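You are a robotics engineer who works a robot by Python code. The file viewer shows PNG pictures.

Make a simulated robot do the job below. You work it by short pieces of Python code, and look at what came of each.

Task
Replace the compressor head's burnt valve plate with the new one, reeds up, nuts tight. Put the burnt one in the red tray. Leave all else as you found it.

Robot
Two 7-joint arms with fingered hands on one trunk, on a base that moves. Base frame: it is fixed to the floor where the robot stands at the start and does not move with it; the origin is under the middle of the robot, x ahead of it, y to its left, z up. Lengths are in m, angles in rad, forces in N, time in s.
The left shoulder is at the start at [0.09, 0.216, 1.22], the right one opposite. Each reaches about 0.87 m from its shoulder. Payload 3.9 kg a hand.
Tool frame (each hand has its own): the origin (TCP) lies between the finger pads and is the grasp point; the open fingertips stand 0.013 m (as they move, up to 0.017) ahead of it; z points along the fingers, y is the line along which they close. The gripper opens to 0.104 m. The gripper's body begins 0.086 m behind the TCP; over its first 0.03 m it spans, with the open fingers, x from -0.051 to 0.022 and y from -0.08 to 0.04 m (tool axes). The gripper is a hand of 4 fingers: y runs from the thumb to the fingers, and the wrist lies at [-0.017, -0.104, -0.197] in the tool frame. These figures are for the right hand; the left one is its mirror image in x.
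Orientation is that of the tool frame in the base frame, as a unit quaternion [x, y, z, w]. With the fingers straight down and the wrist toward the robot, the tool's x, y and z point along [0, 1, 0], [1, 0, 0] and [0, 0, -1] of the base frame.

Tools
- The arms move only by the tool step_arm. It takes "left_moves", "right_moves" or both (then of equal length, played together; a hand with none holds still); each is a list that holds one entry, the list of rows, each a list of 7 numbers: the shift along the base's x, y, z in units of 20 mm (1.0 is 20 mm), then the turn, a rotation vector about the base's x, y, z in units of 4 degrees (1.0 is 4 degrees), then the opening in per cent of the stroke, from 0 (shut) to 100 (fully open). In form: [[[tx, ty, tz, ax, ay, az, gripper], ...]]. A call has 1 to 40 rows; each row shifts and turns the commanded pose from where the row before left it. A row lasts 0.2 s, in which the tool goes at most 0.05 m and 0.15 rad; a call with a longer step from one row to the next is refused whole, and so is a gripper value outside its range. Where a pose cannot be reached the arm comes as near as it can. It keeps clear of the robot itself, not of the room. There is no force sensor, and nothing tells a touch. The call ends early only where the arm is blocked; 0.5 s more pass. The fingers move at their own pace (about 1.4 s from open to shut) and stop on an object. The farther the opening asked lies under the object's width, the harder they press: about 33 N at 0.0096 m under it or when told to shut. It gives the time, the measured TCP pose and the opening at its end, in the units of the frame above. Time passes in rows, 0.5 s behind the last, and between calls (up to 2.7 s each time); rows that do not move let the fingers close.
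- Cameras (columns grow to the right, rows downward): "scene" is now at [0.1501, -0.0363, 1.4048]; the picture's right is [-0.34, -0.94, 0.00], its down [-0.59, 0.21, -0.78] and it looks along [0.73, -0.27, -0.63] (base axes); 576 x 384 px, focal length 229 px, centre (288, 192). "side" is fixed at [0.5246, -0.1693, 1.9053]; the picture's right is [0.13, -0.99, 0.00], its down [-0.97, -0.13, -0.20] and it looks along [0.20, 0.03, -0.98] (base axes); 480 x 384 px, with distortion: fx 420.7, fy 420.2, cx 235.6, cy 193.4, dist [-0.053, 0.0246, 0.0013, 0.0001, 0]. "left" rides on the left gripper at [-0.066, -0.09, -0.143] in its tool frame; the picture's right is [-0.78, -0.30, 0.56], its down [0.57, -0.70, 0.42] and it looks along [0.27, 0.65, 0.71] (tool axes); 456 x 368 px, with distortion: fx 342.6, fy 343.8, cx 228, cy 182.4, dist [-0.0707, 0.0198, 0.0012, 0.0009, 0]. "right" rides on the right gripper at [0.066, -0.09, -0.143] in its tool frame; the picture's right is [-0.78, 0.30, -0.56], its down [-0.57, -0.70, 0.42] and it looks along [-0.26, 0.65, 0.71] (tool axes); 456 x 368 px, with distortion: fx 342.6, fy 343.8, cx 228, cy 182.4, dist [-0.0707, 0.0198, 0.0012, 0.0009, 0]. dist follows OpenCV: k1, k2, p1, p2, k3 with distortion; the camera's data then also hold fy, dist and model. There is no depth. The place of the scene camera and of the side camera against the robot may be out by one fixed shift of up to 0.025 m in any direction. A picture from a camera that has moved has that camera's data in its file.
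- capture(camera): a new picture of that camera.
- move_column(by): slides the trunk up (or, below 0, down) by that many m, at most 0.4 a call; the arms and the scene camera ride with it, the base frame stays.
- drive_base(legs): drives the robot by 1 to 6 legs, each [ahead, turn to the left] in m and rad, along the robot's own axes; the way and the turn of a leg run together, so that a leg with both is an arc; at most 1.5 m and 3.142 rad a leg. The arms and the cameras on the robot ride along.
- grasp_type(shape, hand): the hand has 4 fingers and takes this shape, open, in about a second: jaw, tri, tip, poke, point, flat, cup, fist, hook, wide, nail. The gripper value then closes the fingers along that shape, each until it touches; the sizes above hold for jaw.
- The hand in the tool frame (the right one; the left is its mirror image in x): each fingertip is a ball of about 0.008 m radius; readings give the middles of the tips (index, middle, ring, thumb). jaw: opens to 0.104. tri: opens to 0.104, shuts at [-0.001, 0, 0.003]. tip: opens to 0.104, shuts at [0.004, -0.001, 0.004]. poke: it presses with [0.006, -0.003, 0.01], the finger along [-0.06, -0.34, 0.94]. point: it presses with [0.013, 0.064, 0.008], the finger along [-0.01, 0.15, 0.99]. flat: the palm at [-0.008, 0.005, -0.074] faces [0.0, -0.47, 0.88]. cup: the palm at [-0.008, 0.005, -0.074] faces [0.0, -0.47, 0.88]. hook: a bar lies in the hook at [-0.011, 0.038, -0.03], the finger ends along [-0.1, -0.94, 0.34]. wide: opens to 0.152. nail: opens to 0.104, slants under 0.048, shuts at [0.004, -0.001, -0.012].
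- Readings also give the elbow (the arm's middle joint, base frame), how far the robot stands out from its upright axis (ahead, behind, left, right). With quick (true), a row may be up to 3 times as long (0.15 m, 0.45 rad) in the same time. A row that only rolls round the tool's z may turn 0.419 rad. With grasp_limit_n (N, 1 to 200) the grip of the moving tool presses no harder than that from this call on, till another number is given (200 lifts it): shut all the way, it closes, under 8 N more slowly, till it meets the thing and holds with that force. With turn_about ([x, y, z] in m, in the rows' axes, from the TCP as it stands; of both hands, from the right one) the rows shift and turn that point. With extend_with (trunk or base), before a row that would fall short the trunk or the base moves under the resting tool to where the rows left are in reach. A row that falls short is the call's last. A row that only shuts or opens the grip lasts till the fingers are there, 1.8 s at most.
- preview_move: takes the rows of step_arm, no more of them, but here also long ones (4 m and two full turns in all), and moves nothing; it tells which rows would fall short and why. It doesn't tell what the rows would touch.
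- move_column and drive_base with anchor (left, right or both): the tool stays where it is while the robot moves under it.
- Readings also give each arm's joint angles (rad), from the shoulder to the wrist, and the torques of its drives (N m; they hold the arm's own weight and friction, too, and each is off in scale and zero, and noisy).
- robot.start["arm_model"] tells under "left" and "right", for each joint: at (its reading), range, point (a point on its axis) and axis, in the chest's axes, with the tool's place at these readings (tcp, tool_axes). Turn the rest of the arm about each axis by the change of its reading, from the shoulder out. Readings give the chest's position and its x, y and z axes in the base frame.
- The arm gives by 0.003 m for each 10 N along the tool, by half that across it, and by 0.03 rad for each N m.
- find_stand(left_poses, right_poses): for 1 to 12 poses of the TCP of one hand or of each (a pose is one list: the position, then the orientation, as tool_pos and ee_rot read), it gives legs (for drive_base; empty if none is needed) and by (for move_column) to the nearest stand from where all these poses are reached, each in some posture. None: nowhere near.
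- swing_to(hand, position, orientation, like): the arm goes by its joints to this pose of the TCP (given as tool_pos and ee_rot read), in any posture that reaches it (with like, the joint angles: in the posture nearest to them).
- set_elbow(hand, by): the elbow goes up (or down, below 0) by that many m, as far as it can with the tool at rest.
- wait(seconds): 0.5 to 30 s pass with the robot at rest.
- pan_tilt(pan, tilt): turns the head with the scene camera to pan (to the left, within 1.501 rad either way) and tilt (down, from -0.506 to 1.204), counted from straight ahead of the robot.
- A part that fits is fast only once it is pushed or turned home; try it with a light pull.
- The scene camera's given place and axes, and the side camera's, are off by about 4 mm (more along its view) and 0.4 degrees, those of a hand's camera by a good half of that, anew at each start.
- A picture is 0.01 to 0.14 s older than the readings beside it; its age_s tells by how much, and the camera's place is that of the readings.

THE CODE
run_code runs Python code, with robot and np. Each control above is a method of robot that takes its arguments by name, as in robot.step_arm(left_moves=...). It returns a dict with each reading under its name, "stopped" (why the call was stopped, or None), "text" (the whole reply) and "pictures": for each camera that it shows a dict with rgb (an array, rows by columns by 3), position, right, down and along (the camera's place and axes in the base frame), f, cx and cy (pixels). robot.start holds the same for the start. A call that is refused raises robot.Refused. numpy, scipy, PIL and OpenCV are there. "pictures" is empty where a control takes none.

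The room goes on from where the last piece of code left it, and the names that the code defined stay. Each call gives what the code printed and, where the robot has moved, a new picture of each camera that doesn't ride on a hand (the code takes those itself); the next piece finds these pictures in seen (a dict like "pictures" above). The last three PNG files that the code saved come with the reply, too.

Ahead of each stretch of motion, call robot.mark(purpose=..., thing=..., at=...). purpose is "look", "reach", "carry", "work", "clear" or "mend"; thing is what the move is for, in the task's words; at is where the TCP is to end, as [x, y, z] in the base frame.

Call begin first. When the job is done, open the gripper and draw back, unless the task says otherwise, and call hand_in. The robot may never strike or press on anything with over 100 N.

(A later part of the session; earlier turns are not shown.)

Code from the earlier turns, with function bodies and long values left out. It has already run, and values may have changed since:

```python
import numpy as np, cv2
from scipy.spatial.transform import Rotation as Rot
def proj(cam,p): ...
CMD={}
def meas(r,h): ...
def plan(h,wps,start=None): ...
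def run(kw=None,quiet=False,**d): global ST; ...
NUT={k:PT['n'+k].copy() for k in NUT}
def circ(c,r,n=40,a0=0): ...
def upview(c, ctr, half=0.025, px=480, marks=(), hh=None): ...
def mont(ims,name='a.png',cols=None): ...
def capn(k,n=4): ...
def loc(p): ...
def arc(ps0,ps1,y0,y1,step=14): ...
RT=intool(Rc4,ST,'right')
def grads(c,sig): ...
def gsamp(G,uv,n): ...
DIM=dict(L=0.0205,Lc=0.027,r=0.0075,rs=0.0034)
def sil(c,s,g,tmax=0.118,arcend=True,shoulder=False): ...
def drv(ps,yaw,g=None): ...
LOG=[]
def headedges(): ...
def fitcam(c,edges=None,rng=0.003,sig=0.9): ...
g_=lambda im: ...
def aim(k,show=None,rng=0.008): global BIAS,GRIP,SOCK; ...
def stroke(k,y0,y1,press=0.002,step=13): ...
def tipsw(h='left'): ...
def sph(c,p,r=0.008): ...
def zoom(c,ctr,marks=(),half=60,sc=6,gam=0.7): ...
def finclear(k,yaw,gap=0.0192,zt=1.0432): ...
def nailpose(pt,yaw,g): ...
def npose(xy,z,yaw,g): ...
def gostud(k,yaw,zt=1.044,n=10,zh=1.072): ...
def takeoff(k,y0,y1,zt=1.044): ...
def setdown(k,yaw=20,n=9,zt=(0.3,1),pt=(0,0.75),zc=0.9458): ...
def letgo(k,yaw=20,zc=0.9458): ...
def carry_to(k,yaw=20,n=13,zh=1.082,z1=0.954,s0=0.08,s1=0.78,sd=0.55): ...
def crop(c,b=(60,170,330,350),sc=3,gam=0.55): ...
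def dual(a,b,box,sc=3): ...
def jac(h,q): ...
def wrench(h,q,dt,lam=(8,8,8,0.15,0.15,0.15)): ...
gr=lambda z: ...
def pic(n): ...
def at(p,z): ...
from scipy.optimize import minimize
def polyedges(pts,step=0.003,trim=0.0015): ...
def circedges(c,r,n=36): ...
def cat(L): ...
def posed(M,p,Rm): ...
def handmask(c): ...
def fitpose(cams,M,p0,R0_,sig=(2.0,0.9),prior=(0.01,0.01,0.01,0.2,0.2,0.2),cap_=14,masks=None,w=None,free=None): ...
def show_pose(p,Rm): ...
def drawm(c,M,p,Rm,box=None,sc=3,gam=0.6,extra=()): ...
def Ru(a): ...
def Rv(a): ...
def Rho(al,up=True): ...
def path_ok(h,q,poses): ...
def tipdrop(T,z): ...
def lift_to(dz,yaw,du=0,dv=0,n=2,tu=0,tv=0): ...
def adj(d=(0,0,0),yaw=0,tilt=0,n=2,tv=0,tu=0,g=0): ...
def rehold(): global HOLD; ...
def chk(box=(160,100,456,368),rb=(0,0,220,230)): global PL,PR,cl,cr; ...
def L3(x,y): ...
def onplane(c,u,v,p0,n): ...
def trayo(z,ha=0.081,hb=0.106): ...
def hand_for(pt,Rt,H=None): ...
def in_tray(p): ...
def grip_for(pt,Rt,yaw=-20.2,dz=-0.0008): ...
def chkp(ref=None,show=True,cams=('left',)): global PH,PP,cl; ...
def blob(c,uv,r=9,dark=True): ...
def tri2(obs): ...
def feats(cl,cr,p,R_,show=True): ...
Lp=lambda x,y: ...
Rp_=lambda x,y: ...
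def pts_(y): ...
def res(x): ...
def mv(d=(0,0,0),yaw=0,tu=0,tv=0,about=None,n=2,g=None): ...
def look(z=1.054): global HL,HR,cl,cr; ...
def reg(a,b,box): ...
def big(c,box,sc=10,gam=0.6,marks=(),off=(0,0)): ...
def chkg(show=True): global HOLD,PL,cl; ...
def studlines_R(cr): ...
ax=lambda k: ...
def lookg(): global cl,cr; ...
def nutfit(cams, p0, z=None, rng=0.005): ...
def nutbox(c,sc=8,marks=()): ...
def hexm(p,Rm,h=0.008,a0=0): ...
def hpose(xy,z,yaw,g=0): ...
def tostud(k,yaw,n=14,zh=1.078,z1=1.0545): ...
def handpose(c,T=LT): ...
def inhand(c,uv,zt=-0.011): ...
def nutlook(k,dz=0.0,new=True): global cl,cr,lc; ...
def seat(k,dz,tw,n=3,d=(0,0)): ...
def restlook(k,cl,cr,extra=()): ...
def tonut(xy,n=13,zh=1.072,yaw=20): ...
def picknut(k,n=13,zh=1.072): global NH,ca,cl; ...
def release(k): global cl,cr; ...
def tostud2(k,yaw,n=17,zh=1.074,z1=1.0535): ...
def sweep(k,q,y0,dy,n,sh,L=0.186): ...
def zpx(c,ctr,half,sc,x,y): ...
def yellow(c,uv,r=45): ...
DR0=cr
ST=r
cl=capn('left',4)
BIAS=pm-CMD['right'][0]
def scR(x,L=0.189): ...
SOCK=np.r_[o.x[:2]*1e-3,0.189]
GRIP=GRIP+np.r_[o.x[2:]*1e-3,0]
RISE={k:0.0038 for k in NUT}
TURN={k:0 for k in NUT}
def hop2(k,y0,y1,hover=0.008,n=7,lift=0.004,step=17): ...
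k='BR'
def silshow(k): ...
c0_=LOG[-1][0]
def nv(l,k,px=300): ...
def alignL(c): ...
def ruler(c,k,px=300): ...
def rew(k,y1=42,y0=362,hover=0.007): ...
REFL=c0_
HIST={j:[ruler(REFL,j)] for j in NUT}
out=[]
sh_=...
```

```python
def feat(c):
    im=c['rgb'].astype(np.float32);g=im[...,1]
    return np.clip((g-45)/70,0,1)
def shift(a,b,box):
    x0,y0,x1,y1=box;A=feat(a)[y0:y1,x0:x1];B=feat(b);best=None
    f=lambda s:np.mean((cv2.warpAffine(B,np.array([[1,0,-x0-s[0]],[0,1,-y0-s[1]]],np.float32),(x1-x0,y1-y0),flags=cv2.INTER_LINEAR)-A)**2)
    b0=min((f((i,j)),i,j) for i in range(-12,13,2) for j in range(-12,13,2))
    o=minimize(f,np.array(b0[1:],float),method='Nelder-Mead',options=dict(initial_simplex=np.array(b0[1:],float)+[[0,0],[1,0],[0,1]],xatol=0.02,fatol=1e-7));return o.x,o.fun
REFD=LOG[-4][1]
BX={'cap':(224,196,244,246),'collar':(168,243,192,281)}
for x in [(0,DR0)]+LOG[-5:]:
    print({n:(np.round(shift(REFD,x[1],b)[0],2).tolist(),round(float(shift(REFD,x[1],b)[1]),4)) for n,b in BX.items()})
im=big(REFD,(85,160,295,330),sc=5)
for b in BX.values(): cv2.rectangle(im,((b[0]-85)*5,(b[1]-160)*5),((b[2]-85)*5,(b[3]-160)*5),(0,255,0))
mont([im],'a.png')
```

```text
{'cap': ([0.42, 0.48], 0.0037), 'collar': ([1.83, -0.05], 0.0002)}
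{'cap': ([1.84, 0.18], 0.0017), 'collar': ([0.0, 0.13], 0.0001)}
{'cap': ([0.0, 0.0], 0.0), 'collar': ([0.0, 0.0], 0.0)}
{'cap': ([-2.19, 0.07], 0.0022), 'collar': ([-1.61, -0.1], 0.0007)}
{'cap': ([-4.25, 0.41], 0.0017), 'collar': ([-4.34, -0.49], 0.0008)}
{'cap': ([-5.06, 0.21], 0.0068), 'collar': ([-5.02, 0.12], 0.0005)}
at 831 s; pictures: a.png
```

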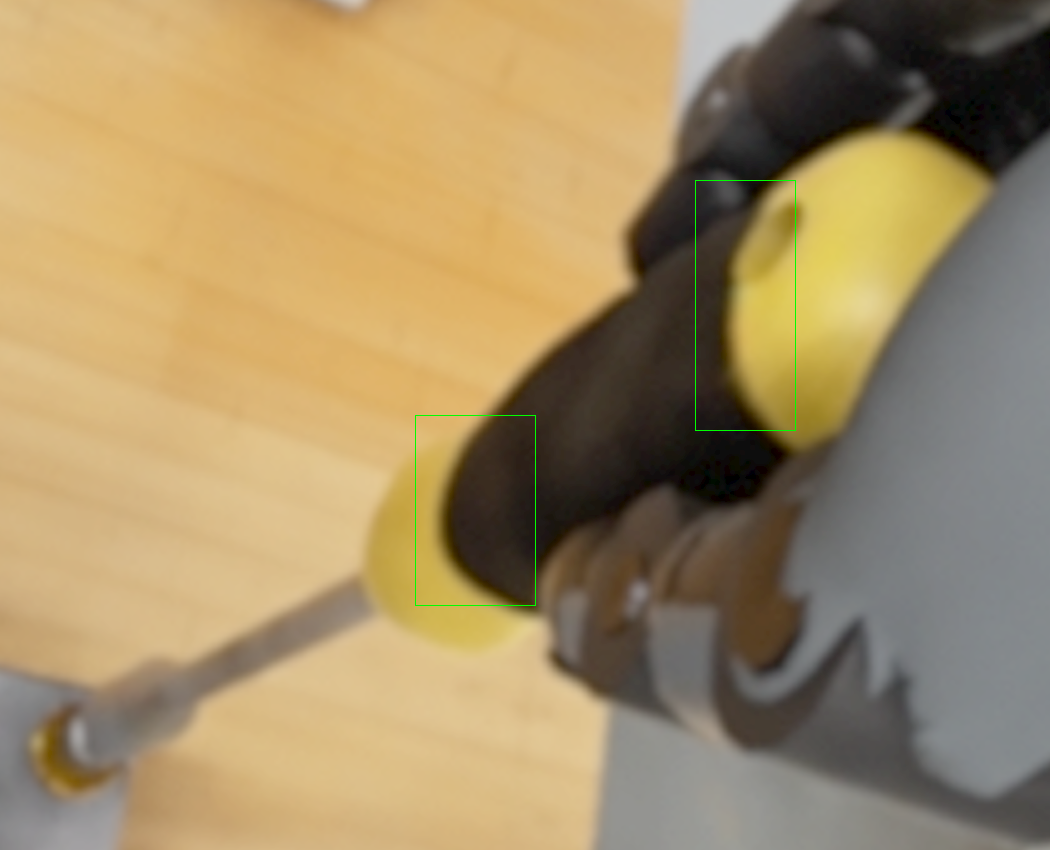

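```python
import inspect
print(DIM,TURN)
l=capn('left',3);r_=capn('right',3)
from PIL import Image
Image.fromarray(np.hstack([cv2.resize(l['rgb'],None,fx=2,fy=2,interpolation=cv2.INTER_CUBIC),cv2.resize(r_['rgb'],None,fx=2,fy=2,interpolation=cv2.INTER_CUBIC)])).save('a.png')
```

```text
{'L': np.float64(0.022056268321039085), 'Lc': np.float64(0.027758345245819795), 'r': np.float64(0.007180067549007517), 'rs': np.float64(0.003336521584830961)} {'FL': 0, 'BL': 0, 'BR': -960, 'FR': 0}
at 831 s; pictures: a.png
```

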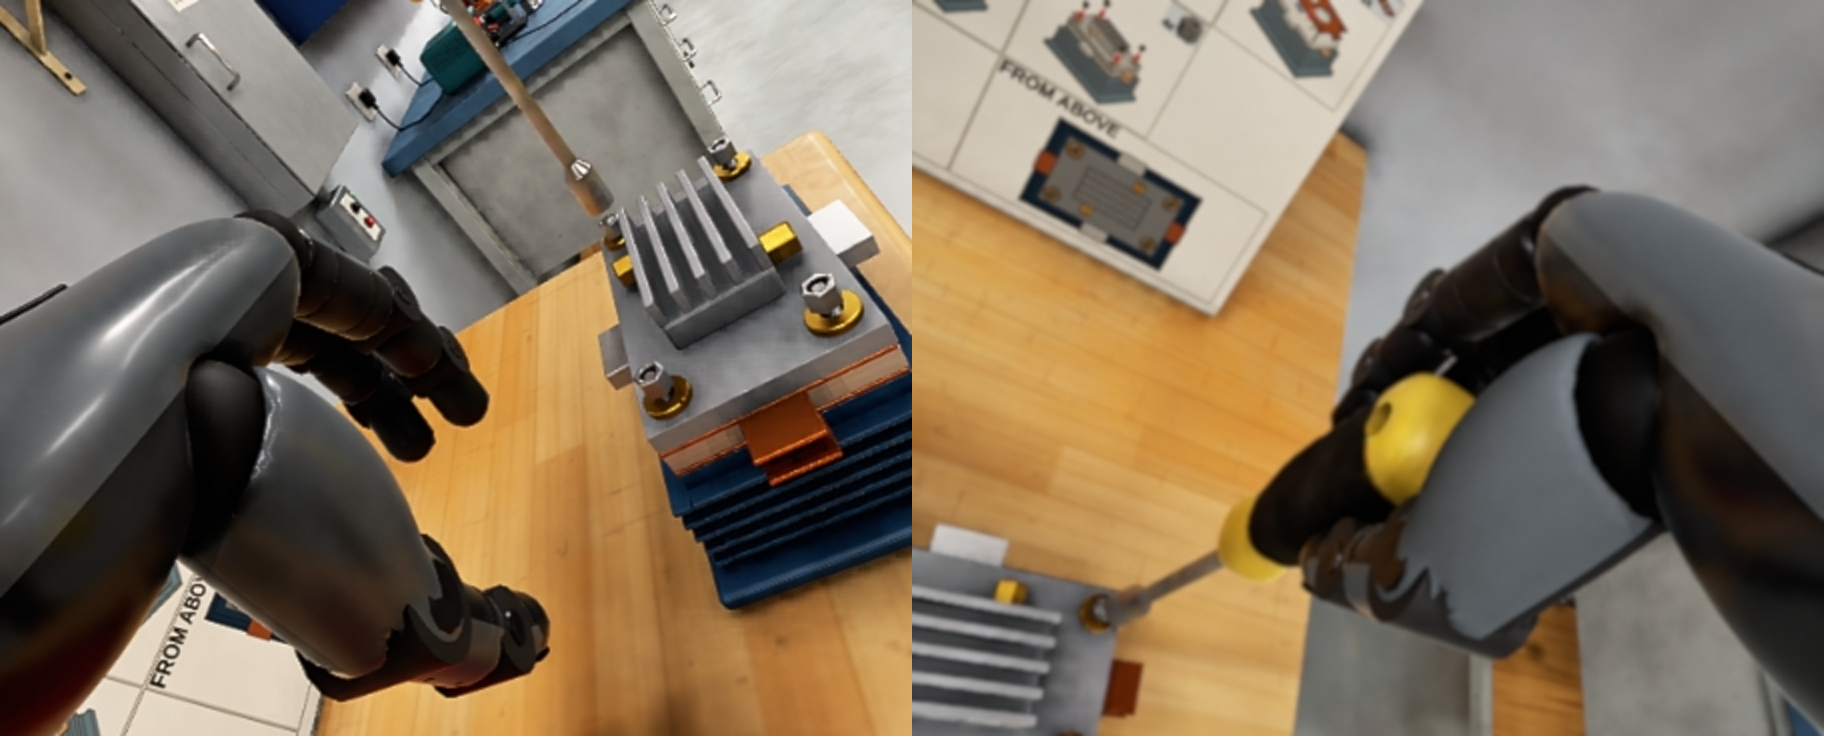

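```python
k='BR'
pm,Rm=meas(ST,'right')
rc,d,fc=fitcam(r_,rng=0.004);lc,dl,fl=fitcam(l,rng=0.004,sig=0.8)
print('pm',pm,'cmd',CMD['right'][0],'d',d,fc,'dl',dl,fl)
ph,Rh=handpose(r_,RT);print('handpose',ph,np.degrees(Rot.from_matrix(Rh@CMD['right'][1].T).as_rotvec()),np.degrees(Rot.from_matrix(Rm@CMD['right'][1].T).as_rotvec()))
rt=dict(RT);rt['rgb']=r_['rgb']
out=[]
for S in (SOCK,np.array([0.0091,-0.0056,0.1915])):
    pw=ph+d+Rh@S;gw=ph+d+Rh@GRIP
    print(np.round((loc(pw)-loc(NUT[k]))*1e3,1))
    for c,uv in ((lc,sil(lc,pw,gw)[0]),(rt,sil(rt,S,GRIP,0.085,shoulder=True)[0])):
        u,v=uv[0].astype(int);x0=int(np.clip(u-24,0,456-56));y0=int(np.clip(v-30,0,368-56));im=big(c,(x0,y0,x0+56,y0+56),sc=8,gam=0.8)
        for q in uv: cv2.circle(im,(int((q[0]-x0)*8),int((q[1]-y0)*8)),1,(0,255,0),-1)
        out.append(im)
mont(out,cols=2)
```

```text
pm [ 0.7345 -0.2396  1.2393] cmd [ 0.7317 -0.2354  1.2489] d [0.0006 0.0017 0.    ] 19.71474533408214 dl [ 0.0017 -0.0007  0.    ] 19.277354928171736
handpose [ 0.7348 -0.2429  1.238 ] [-0.3367  0.0504  0.7442] [-0.2837  0.0728  0.7509]
[-2.1 -1.   7.5]
[-0.  -5.9  4.8]
at 831 s; pictures: a.png
```

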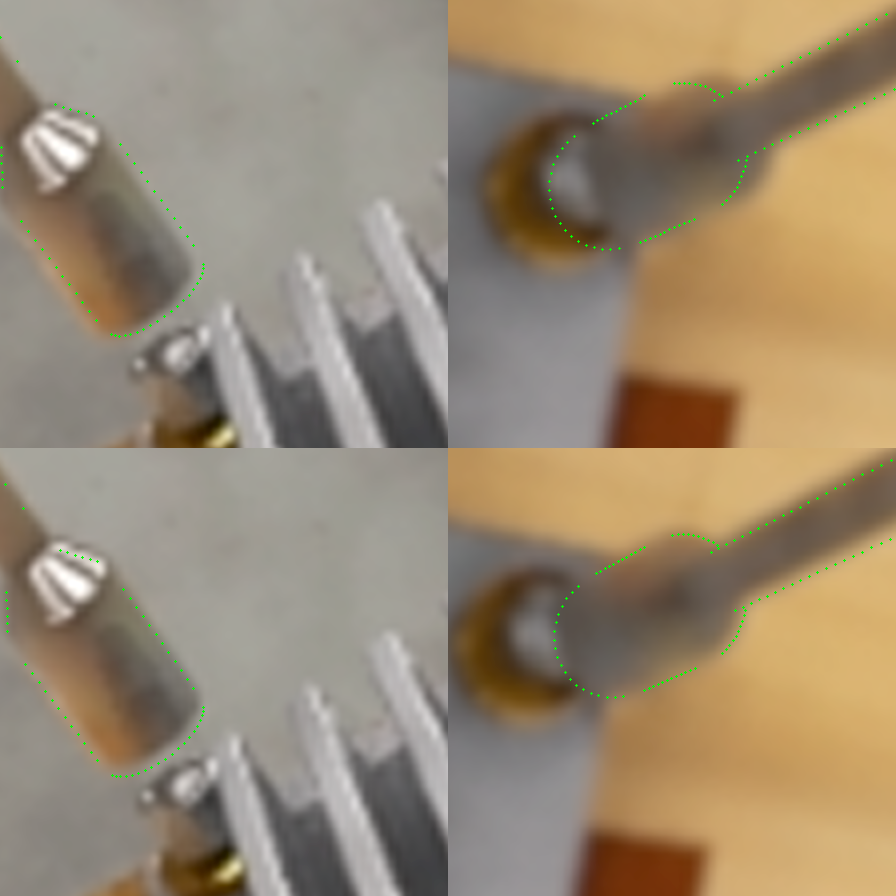

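```python
def fitsock2(l,r_,pose,rng=0.004,sg=0.002,sz=0.002,sb=0.0012,ss_=0.005):
    p,Rm=pose;rt=dict(RT);rt['rgb']=r_['rgb'];GL=grads(l,0.8);GR=grads(r_,0.9)
    wr=np.ones(112);wr[72:92]=0.0;wr[0:4]=0;wr[36:40]=0;wr[92:]=1.5
    def sc(x):
        s=np.array([x[0],x[1],SOCK[2]+x[4]]);g=GRIP+[x[2],x[3],0];sh=np.r_[x[5],x[6],0]
        a=np.minimum(gsamp(GL,*sil(l,p+Rm@s+sh,p+Rm@g+sh,0.11)),14).mean();b=(np.minimum(gsamp(GR,*sil(rt,s,g,0.085,shoulder=True)),7)*wr).sum()/wr.sum()
        return -(a+2.5*b)+0.2*((x[2]**2+x[3]**2)/sg**2+x[4]**2/sz**2+(x[5]**2+x[6]**2)/sb**2+((x[0]-SOCK[0])**2+(x[1]-SOCK[1])**2)/ss_**2)
    gs=np.arange(-rng,rng+1e-9,0.001);cand=sorted([(sc([SOCK[0]+a,SOCK[1]+b,0,0,0,0,0]),a,b) for a in gs for b in gs])[:3]
    def mn(x0):
        return minimize(lambda y:sc(y*1e-3),x0,method='Nelder-Mead',options=dict(initial_simplex=np.vstack([x0,x0+np.eye(7)*1.0]),xatol=0.05,fatol=1e-3,maxfev=600))
    best=min([mn(np.array([SOCK[0]+a,SOCK[1]+b,0,0,0,0,0])*1e3) for _,a,b in cand],key=lambda o:o.fun);best=mn(best.x)
    x=best.x*1e-3
    return np.array([x[0],x[1],SOCK[2]+x[4]]),GRIP+[x[2],x[3],0],np.r_[x[5],x[6],0],best.fun
PREVR=None
def aim2(k,show=None,rng=0.004,apply=True):
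    global SOCK,GRIP,BIAS,PREVR
    l=capn('left',3);r_=capn('right',3);ph,Rh=handpose(r_,RT)
    rc,d,fc=fitcam(r_,rng=0.004);ph=ph+d;lc,dl,fl=fitcam(l,rng=0.004,sig=0.8)
    s,g,sh,f=fitsock2(lc,r_,(ph,Rh),rng=rng)
    w=ph+Rh@s-lc['position'];lat=np.array([w[1],-w[0],0]);lat/=np.linalg.norm(lat)
    ps=ph+Rh@s+0.6*lat*(sh@lat);ft=np.array(ST['right_fingertips'])*1e3
    if show is not None:
        rt=dict(RT);rt['rgb']=r_['rgb']
        for c,uv,n_ in ((lc,sil(lc,ph+Rh@s+sh,ph+Rh@g+sh)[0],proj(lc,circ(NUT[k]+[0,0,RISE[k]],0.0055))),(rt,sil(rt,s,g,0.085,shoulder=True)[0],proj(rc,circ(NUT[k]-[0,0,0.0093],0.0093)))):
            sz=56 if c is rt or k in('BR','FR') else 80;sc_=448//sz
            u,v=uv[72:92].mean(0).astype(int);x0=int(np.clip(u-sz//2,0,456-sz));y0=int(np.clip(v-sz//2-3,0,368-sz));im=big(c,(x0,y0,x0+sz,y0+sz),sc=sc_,gam=0.8)
            for q in uv: cv2.circle(im,(int((q[0]-x0)*sc_),int((q[1]-y0)*sc_)),1,(0,255,0),-1)
            for q in n_: cv2.circle(im,(int((q[0]-x0)*sc_),int((q[1]-y0)*sc_)),1,(255,0,255),-1)
            show.append(im)
    cs=''
    if PREVR is not None: cs=' cap/collar '+str([np.round(shift(PREVR,r_,BX[b])[0],1) for b in ('cap','collar')])
    B=ps-CMD['right'][0]-CMD['right'][1]@s
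    print('sock',np.round(s*1e3,1),'grip',np.round(g[:2]*1e3,1),'sh',np.round(sh[:2]*1e3,1),round(f,1),'fix r',np.round(d[:2]*1e3,1),round(fc),'l',np.round(dl[:2]*1e3,1),round(fl),'bias',np.round(B*1e3,1),'tips',ft[[0,1,3],1],ST['right_width'],'off',np.round((loc(ps)-loc(NUT[k]))*1e3,1),cs)
    if apply: SOCK=s;GRIP=GRIP+0.4*(g-GRIP);BIAS=B;PREVR=r_
    LOG.append((lc,rc,SOCK.copy(),f));return lc
SOCK=np.array([0.0091,-0.0056,0.1915])
sh_=[];lc=aim2('BR',sh_);mont(sh_+[ruler(lc,'BR')])
```

```text
sock [  8.7  -6.2 191.2] grip [0.2 1.6] sh [-0.  -0.2] -31.2 fix r [0.6 1.7] 20 l [ 1.7 -0.7] 19 bias [  3.5  -6.9 -10.8] tips [ 20.   17.  -20.5] 0.0196 off [-0.8 -6.1  5.1]
at 831 s; pictures: a.png
```

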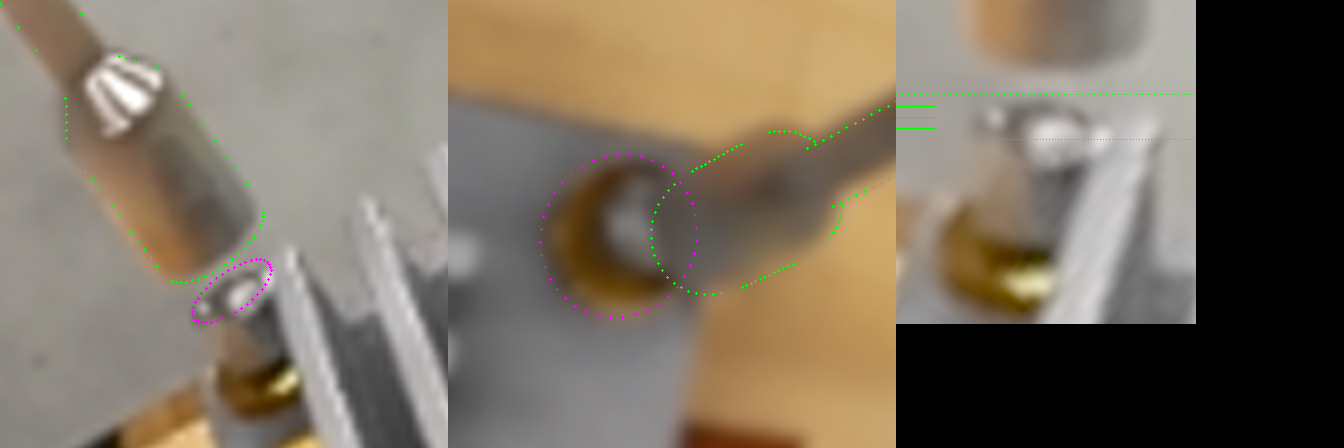

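```python
def rew2(k,y1=42,y0=362,hover=0.007):
    top=NUT[k]+[0,0,RISE[k]]
    pr=[drv(top+[0,0,z],y1) for z in (0.002,0.007)]+arc(top+[0,0,hover],top+[0,0,hover],y1,y0,18)
    r=run(right=pr,quiet=True)
    if r['stopped']: print(r['stopped'])
    sh_=[];lc=aim2(k,show=sh_);HIST[k].append(ruler(lc,k));return sh_
def endview(c,k): return g_(upview(c,NUT[k]+[0,0,0.005],half=0.016,px=300,hh=0.02))
robot.mark(purpose='work',thing='back right nut',at=[float(x) for x in drv(NUT['BR'],42)[0]])
c=stroke('BR',362,42,press=0.003)
cr=capn('right',2)
mont([endview(c,'BR'),big(cr,(70,270,130,330),sc=7,gam=0.8)])
```

```text
end err [-2.7  2.1  2.6] tau [17.56, 3.31, 7.26, -2.86, 1.04, -0.51, 0.07] tips y [ 20.   17.  -20.9] 0.0195 None
at 838 s; pictures: scene, side, a.png
```

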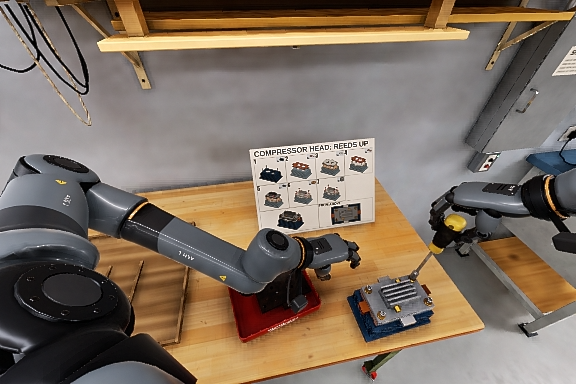

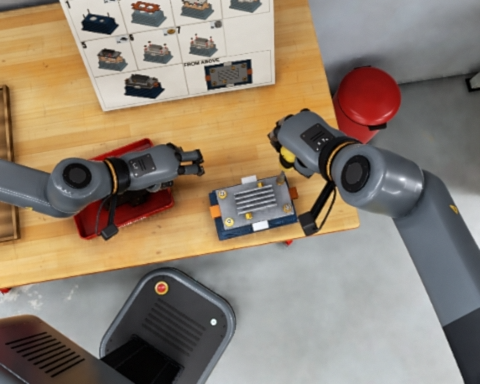

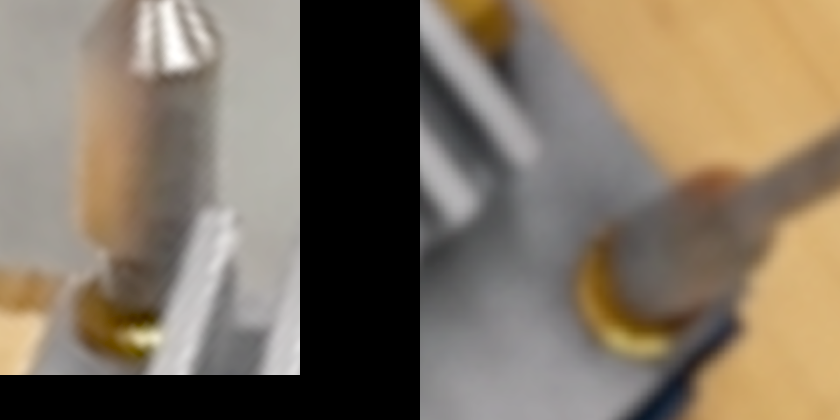

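```python
sh_=rew2('BR');mont(sh_,'a.png');mont(HIST['BR'],'b.png');print(RISE)
```

```text
sock [  7.4  -6.  191. ] grip [0.6 2.1] sh [-0.2 -0.2] -30.7 fix r [0.7 0. ] 19 l [0.8 0.3] 20 bias [  3.   -6.1 -10.9] tips [ 20.   17.  -20.8] 0.0192 off [-0.5 -0.3  7.4]  cap/collar [array([-2.5, -0.4]), array([-1.3,  0.1])]
{'FL': 0.0038, 'BL': 0.0038, 'BR': 0.00024444444444444427, 'FR': 0.0038}
at 842 s; pictures: scene, side, a.png, b.png
```

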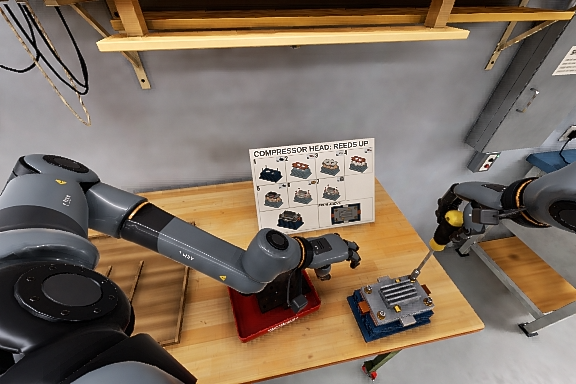

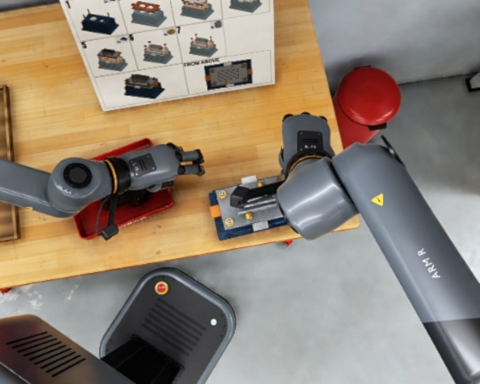

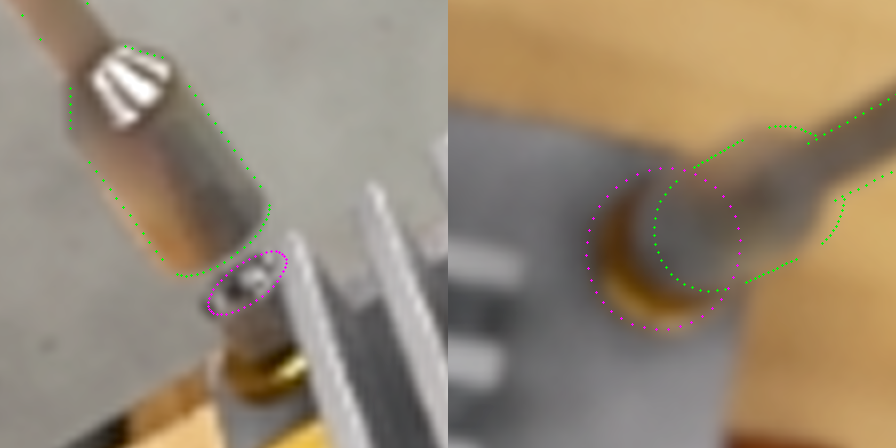

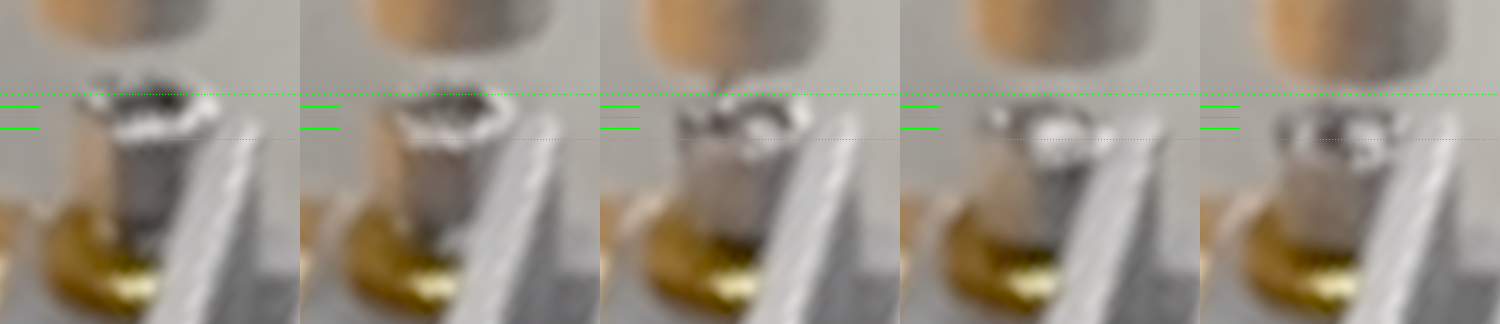

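```python
def predict(ref,c,S):
    # axial creep and tilt of the driver from the shifts of cap and collar in the right camera
    rt=dict(RT);ob=np.r_[shift(ref,c,BX2(ref,S,'cap'))[0],shift(ref,c,BX2(ref,S,'collar'))[0]]
    def f(x):
        s=S+x;d=(s-GRIP)/np.linalg.norm(s-GRIP)
        return np.r_[proj(rt,(s-d*0.212)[None])[0],proj(rt,(s-d*0.127)[None])[0]]
    J=np.array([(f(e*1e-3)-f(np.zeros(3))) for e in np.eye(3)]).T
    x=np.linalg.lstsq(J*np.array([1,0.5,1,1])[:,None],ob*np.array([1,0.5,1,1]),rcond=None)[0]
    return x*1e-3,ob,J@x-ob
def BX2(ref,S,b):
    sh=shift(REFD,ref,BX[b])[0].round().astype(int);x0,y0,x1,y1=BX[b];return (x0+sh[0],y0+sh[1],x1+sh[0],y1+sh[1])
S0=np.array([0.0089,-0.0060,0.1913])
print(predict(r_,LOG[-1][1],S0))
print(predict(REFD,r_,np.array([0.0062,-0.0034,0.1888])))
mont([big(c_,(80,175,260,330),sc=4,gam=0.8) for c_ in (r_,LOG[-1][1])])
```

```text
Traceback (most recent call last):
  File "code307", line 13, in <module>
    print(predict(r_,LOG[-1][1],S0))
          ~~~~~~~^^^^^^^^^^^^^^^^^^
  File "code307", line 8, in predict
    x=np.linalg.lstsq(J*np.array([1,0.5,1,1])[:,None],ob*np.array([1,0.5,1,1]),rcond=None)[0]
                      ~^~~~~~~~~~~~~~~~~~~~~~~~~~~~~~
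ValueError: operands could not be broadcast together with shapes (2,3) (4,1)
at 842 s; pictures: none, as the robot has not moved
```

```python
def predict(ref,c,S):
    rt=dict(RT);ob=np.r_[shift(ref,c,BX2(ref,S,'cap'))[0],shift(ref,c,BX2(ref,S,'collar'))[0]]
    def f(x):
        s=S+x;d=(s-GRIP)/np.linalg.norm(s-GRIP)
        return np.ravel(proj(rt,np.array([s-d*0.212,s-d*0.127])))
    J=np.array([(f(e*1e-3)-f(np.zeros(3))) for e in np.eye(3)]).T
    w=np.array([1,0.5,1,1]);x=np.linalg.lstsq(J*w[:,None],ob*w,rcond=None)[0]
    return x*1e-3,np.round(ob,2),np.round(J@x-ob,2)
print(predict(r_,LOG[-1][1],S0))
print(predict(REFD,r_,np.array([0.0062,-0.0034,0.1888])))
mont([big(c_,(80,175,260,330),sc=5,gam=0.8) for c_ in (r_,LOG[-1][1])])
```

```text
(array([0.0006, 0.0002, 0.0017]), array([-2.35, -0.51, -1.49,  0.14]), array([0.23, 1.76, 0.12, 0.24]))
(array([0.004 , 0.    , 0.0042]), array([-5.32,  0.29, -4.82,  0.07]), array([0.43, 3.33, 0.27, 0.53]))
at 842 s; pictures: a.png
```

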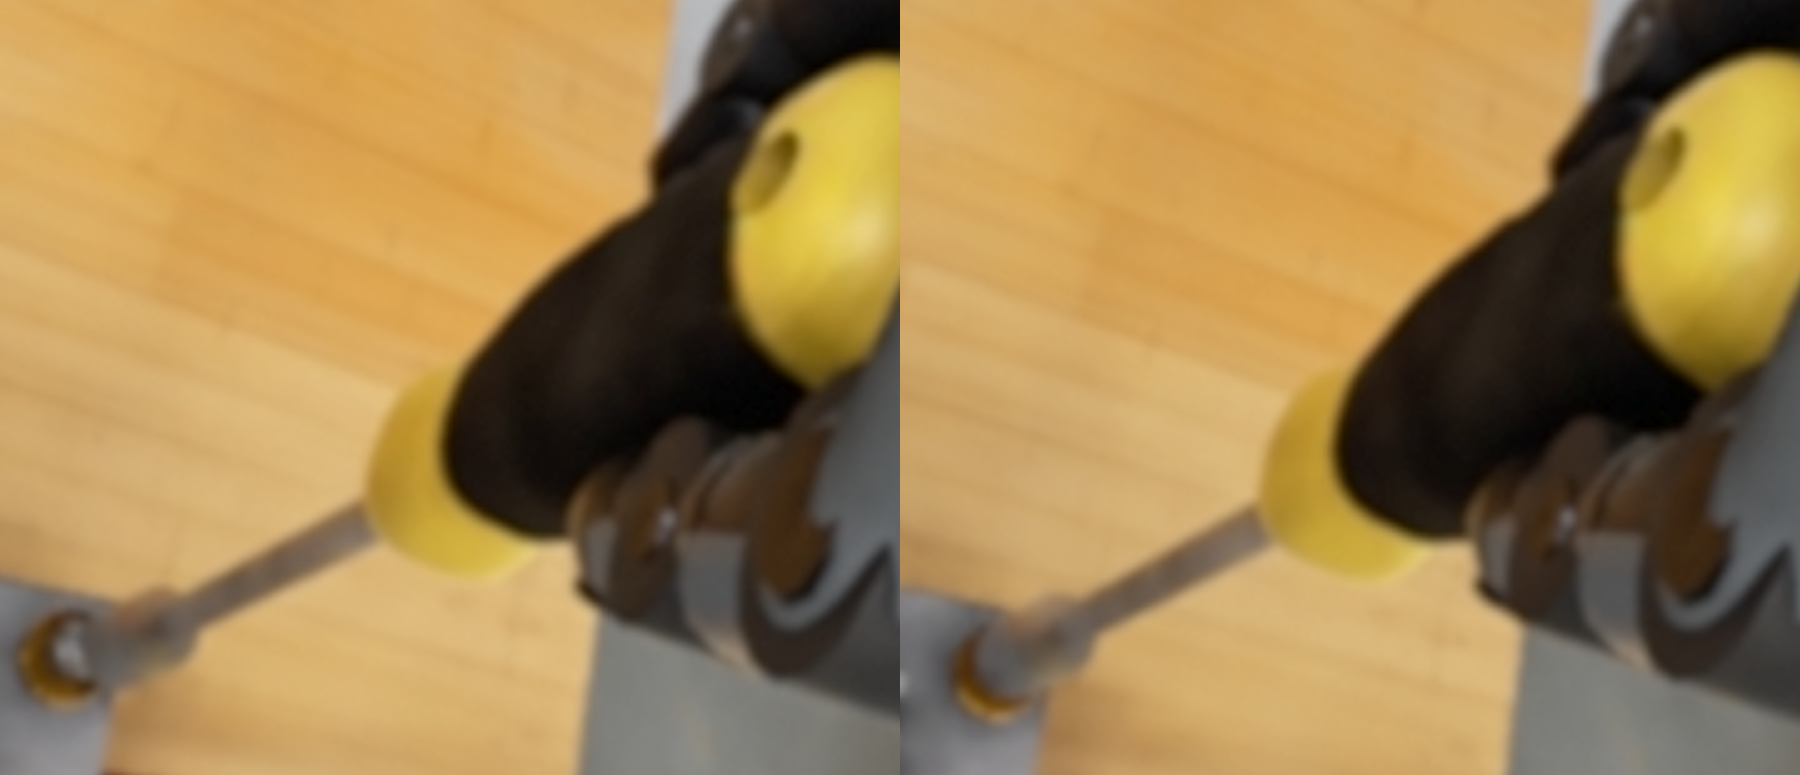

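```python
SOCK_=np.array([0.0084,-0.0062,0.1918]);BIAS=BIAS+CMD['right'][1]@np.array([0,0,SOCK[2]-SOCK_[2]]);SOCK=SOCK_
def look(k,tag=''):
    l=capn('left',3);r_=capn('right',3);ph,Rh=handpose(r_,RT)
    rc,d,fc=fitcam(r_,rng=0.004);ph=ph+d;lc,dl,fl=fitcam(l,rng=0.004,sig=0.8)
    ps=ph+Rh@SOCK;e=np.degrees(Rot.from_matrix(Rh@CMD['right'][1].T).as_rotvec())
    print(tag,'socket by hand pose',np.round((loc(ps)-loc(NUT[k]))*1e3,1),'fit',round(fc),round(fl),'rot err',np.round(e,2),'tau',ST['right_joint torques'],'w',ST['right_width'])
    a=g_(upview(lc,NUT[k]+[0,0,0.004],half=0.016,px=320,hh=0.02,marks=[circ(NUT[k]-[0,0,0.0093],0.0093)[::6][i:i+1].repeat(2,0) for i in range(6)]))
    a[:,160:161:1][::6]=(0,255,0)
    return [a,big(r_,(70,275,127,332),sc=7,gam=0.8),big(r_,(165,175,265,275),sc=4,gam=0.8)],lc,r_
def part(k,y0,y1,press,first=False,step=13,off=(0,0)):
    top=NUT[k]+[off[0],off[1],RISE[k]];dn=[]
    if first:
        p,Rm,g=drv(top+[0,0,0.004],y0)
        dn=plan('right',[dict(p=p,R=Rm,g=g,about=SOCK,n=1,ease=False)])+[drv(top+[0,0,z],y0) for z in (0.001,-press)]
    r=run(right=dn+arc(top+[0,0,-press],top+[0,0,-press],y0,y1,step),quiet=True);TURN[k]+=y1-y0
    if r['stopped']: print(r['stopped'])
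    return r
RISE['BR']=0.0005
robot.mark(purpose='work',thing='back right nut',at=[float(x) for x in drv(NUT['BR'],42)[0]])
part('BR',362,262,0.004,first=True)
im,lc,rr=look('BR');mont(im)
```

```text
socket by hand pose [-1.5  0.3 -2.8] fit 16 20 rot err [ 0.09 -0.07  0.56] tau [17.51, 5.62, 4.65, -4.21, 0.33, 0.5, 0.09] w 0.0192
at 845 s; pictures: scene, side, a.png
```

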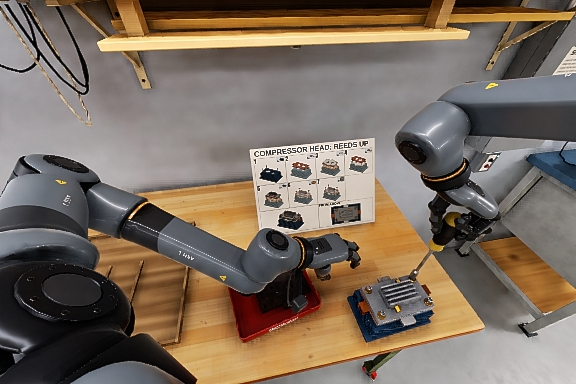

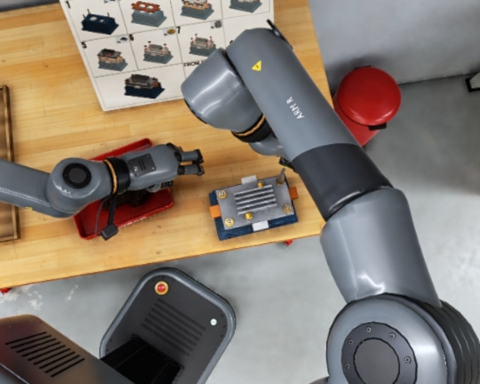

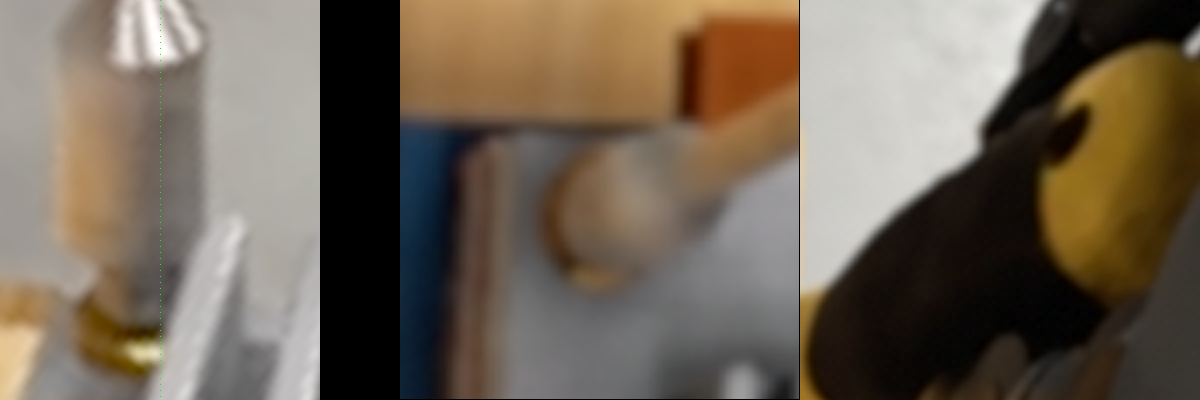

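```python
ph,Rh=handpose(rr,RT);rc,d,fc=fitcam(rr,rng=0.004);print(d,fc,ph-CMD['right'][0]-BIAS)
s,g,sh,f=fitsock2(lc,rr,(ph+d,Rh),rng=0.006);print(s,g,sh,f,np.round((loc(ph+d+Rh@s+sh)-loc(NUT['BR']))*1e3,1))
print([np.round(shift(LOG[-1][1],rr,BX2(LOG[-1][1],None,b))[0],1) for b in ('cap','collar')])
rt=dict(RT)
mk=[proj(rt,circ(np.zeros(3),0.0072)+SOCK),proj(rt,circ(np.zeros(3),0.0072)+SOCK-0.022*(SOCK-GRIP)/np.linalg.norm(SOCK-GRIP))]
mont([big(c_,(80,175,260,330),sc=5,gam=0.8,marks=mk) for c_ in (LOG[-1][1],rr)])
Pp,T=headedges();im=cv2.resize(rr['rgb'],None,fx=3,fy=3,interpolation=cv2.INTER_CUBIC)
for q in proj(rc,Pp): cv2.circle(im,(int(q[0]*3),int(q[1]*3)),1,(0,255,0),-1)
Image.fromarray(im[600:,:800]).save('b.png')
```

```text
[ 0.0004 -0.      0.    ] 16.404841667216424 [-0.0022 -0.0005  0.0007]
[ 0.0133 -0.0063  0.191 ] [0.0009 0.0007 0.004 ] [ 0.0007 -0.0006  0.    ] -28.562751072736166 [ 3.3 -2.6 -2.2]
[array([ 3.4, -2.3]), array([-1. ,  0.4])]
at 845 s; pictures: a.png, b.png
```

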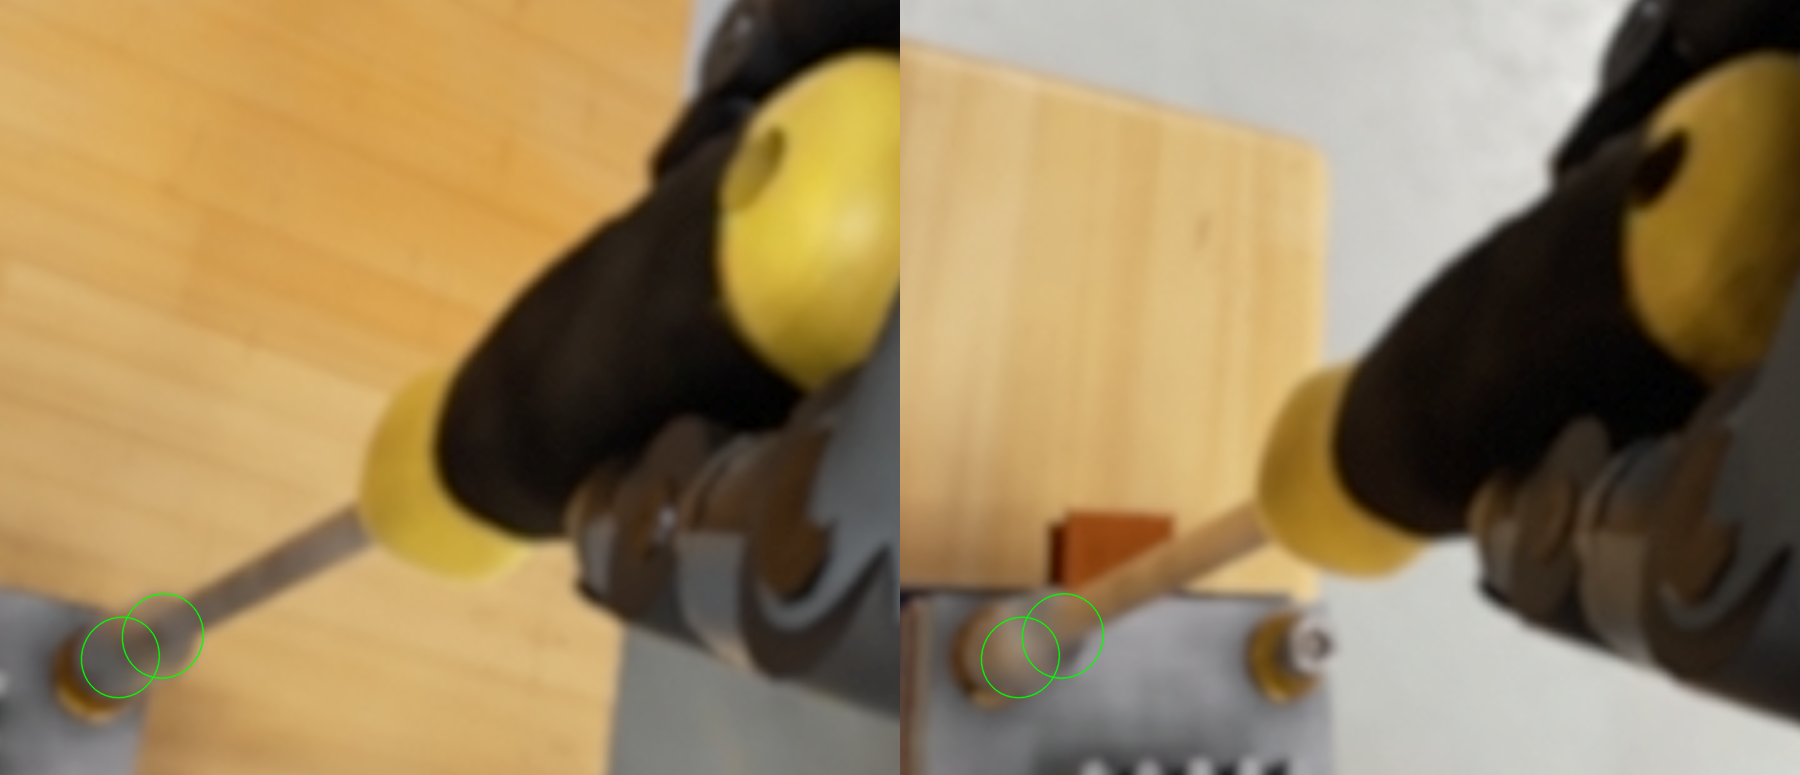

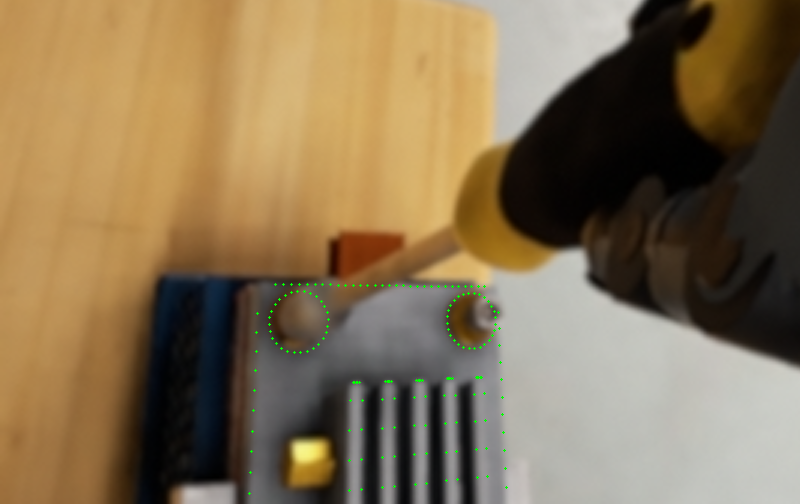

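```python
names=[]
for n,v in list(globals().items()):
    if isinstance(v,dict) and 'rgb' in v and isinstance(v['rgb'],np.ndarray) and v['rgb'].shape[:2]==(368,456): names.append((n,np.round(v['position'],3).tolist()))
    elif isinstance(v,(list,tuple)) and len(v) and isinstance(v[0],dict) and 'rgb' in v[0]: names.append((n,'list',len(v)))
print(names);print(len(LOG))
import os;print([f for f in os.listdir('.') if not f.startswith('.')][:80])
```

```text
[('L', [0.443, -0.051, 1.378]), ('x', 'list', 4), ('R3', [0.512, -0.326, 1.354]), ('L4', [0.806, 0.36, 1.234]), ('c', [0.578, 0.035, 1.194]), ('L5', [0.822, 0.361, 1.157]), ('L6', [0.82, 0.364, 1.178]), ('rr', [0.818, -0.15, 1.369]), ('L7', [0.592, -0.031, 1.317]), ('R7', [0.711, -0.132, 1.505]), ('S7', 'list', 2), ('L8', [0.592, -0.031, 1.317]), ('R8', [0.657, -0.067, 1.428]), ('R9', [0.646, -0.173, 1.432]), ('L9', [0.64, 0.067, 1.341]), ('L10', [0.684, 0.124, 1.275]), ('R10', [0.647, -0.173, 1.43]), ('L11', [0.613, 0.008, 1.19]), ('R11', [0.834, -0.187, 1.396]), ('l', [0.578, 0.035, 1.193]), ('rr_', [0.839, -0.182, 1.385]), ('Lc', [0.607, 0.009, 1.192]), ('Rc_', [0.716, -0.125, 1.382]), ('Lc2', [0.607, 0.009, 1.192]), ('Rc2', [0.619, -0.26, 1.382]), ('Lc3', [0.609, 0.009, 1.191]), ('Rc3', [0.724, -0.357, 1.393]), ('Lc4', [0.609, 0.009, 1.191]), ('Rc4', [0.838, -0.181, 1.389]), ('RT', [0.067, -0.093, -0.145]), ('LT', [-0.069, -0.092, -0.145]), ('REF', [0.609, 0.009, 1.192]), ('r_', [0.633, -0.171, 1.374]), ('rt', [0.067, -0.093, -0.145]), ('rc', [0.818, -0.15, 1.369]), ('l0', [0.548, 0.033, 1.193]), ('l1', [0.578, 0.036, 1.195]), ('lc', [0.578, 0.036, 1.194]), ('r_old', [0.668, -0.434, 1.273]), ('l_a', [0.62, -0.289, 1.161]), ('r_a', [0.668, -0.433, 1.275]), ('r_b', [0.67, -0.431, 1.278]), ('cr', [0.61, -0.251, 1.369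]), ('cl', [0.585, 0.033, 1.194]), ('CL0', [0.592, -0.258, 1.161]), ('CR0', [0.659, -0.415, 1.263]), ('GT_CAM', [0.615, 0.045, 1.155]), ('NEW0', [0.804, 0.491, 1.137]), ('c_prev', [0.625, -0.304, 1.191]), ('SAVE1', 'list', 2), ('SEAT_L', [0.589, -0.257, 1.212]), ('SEAT_R', [0.66, -0.415, 1.263]), ('GS_L', [0.623, -0.304, 1.208]), ('GS_R', [0.659, -0.415, 1.262]), ('ca', [0.758, -0.153, 1.081]), ('c1', [0.573, -0.236, 1.181]), ('co', [0.579, 0.034, 1.193]), ('DR0', [0.673, -0.274, 1.431]), ('c0_', [0.579, 0.035, 1.194]), ('l1c', [0.579, 0.035, 1.194]), ('REFL', [0.579, 0.035, 1.194]), ('REFD', [0.634, -0.171, 1.379]), ('PREVR', [0.63, -0.17, 1.378])]
33
['now.json', 'a.png', 'c.png', 'd.png', 'e.png', 'printed.txt', 'pics', 'b.png']
at 845 s; pictures: none, as the robot has not moved
```

```python
ims=[]
for n in ['L11','Lc','Lc2','Lc3','Lc4','REF']:
    c_=globals()[n];im=c_['rgb'][40:260,220:456].copy();im=cv2.resize(im,None,fx=2.6,fy=2.6,interpolation=cv2.INTER_CUBIC);cv2.putText(im,n,(5,25),0,0.9,(255,0,0),2);ims.append(im)
mont(ims,cols=3)
```

```text
at 845 s; pictures: a.png
```

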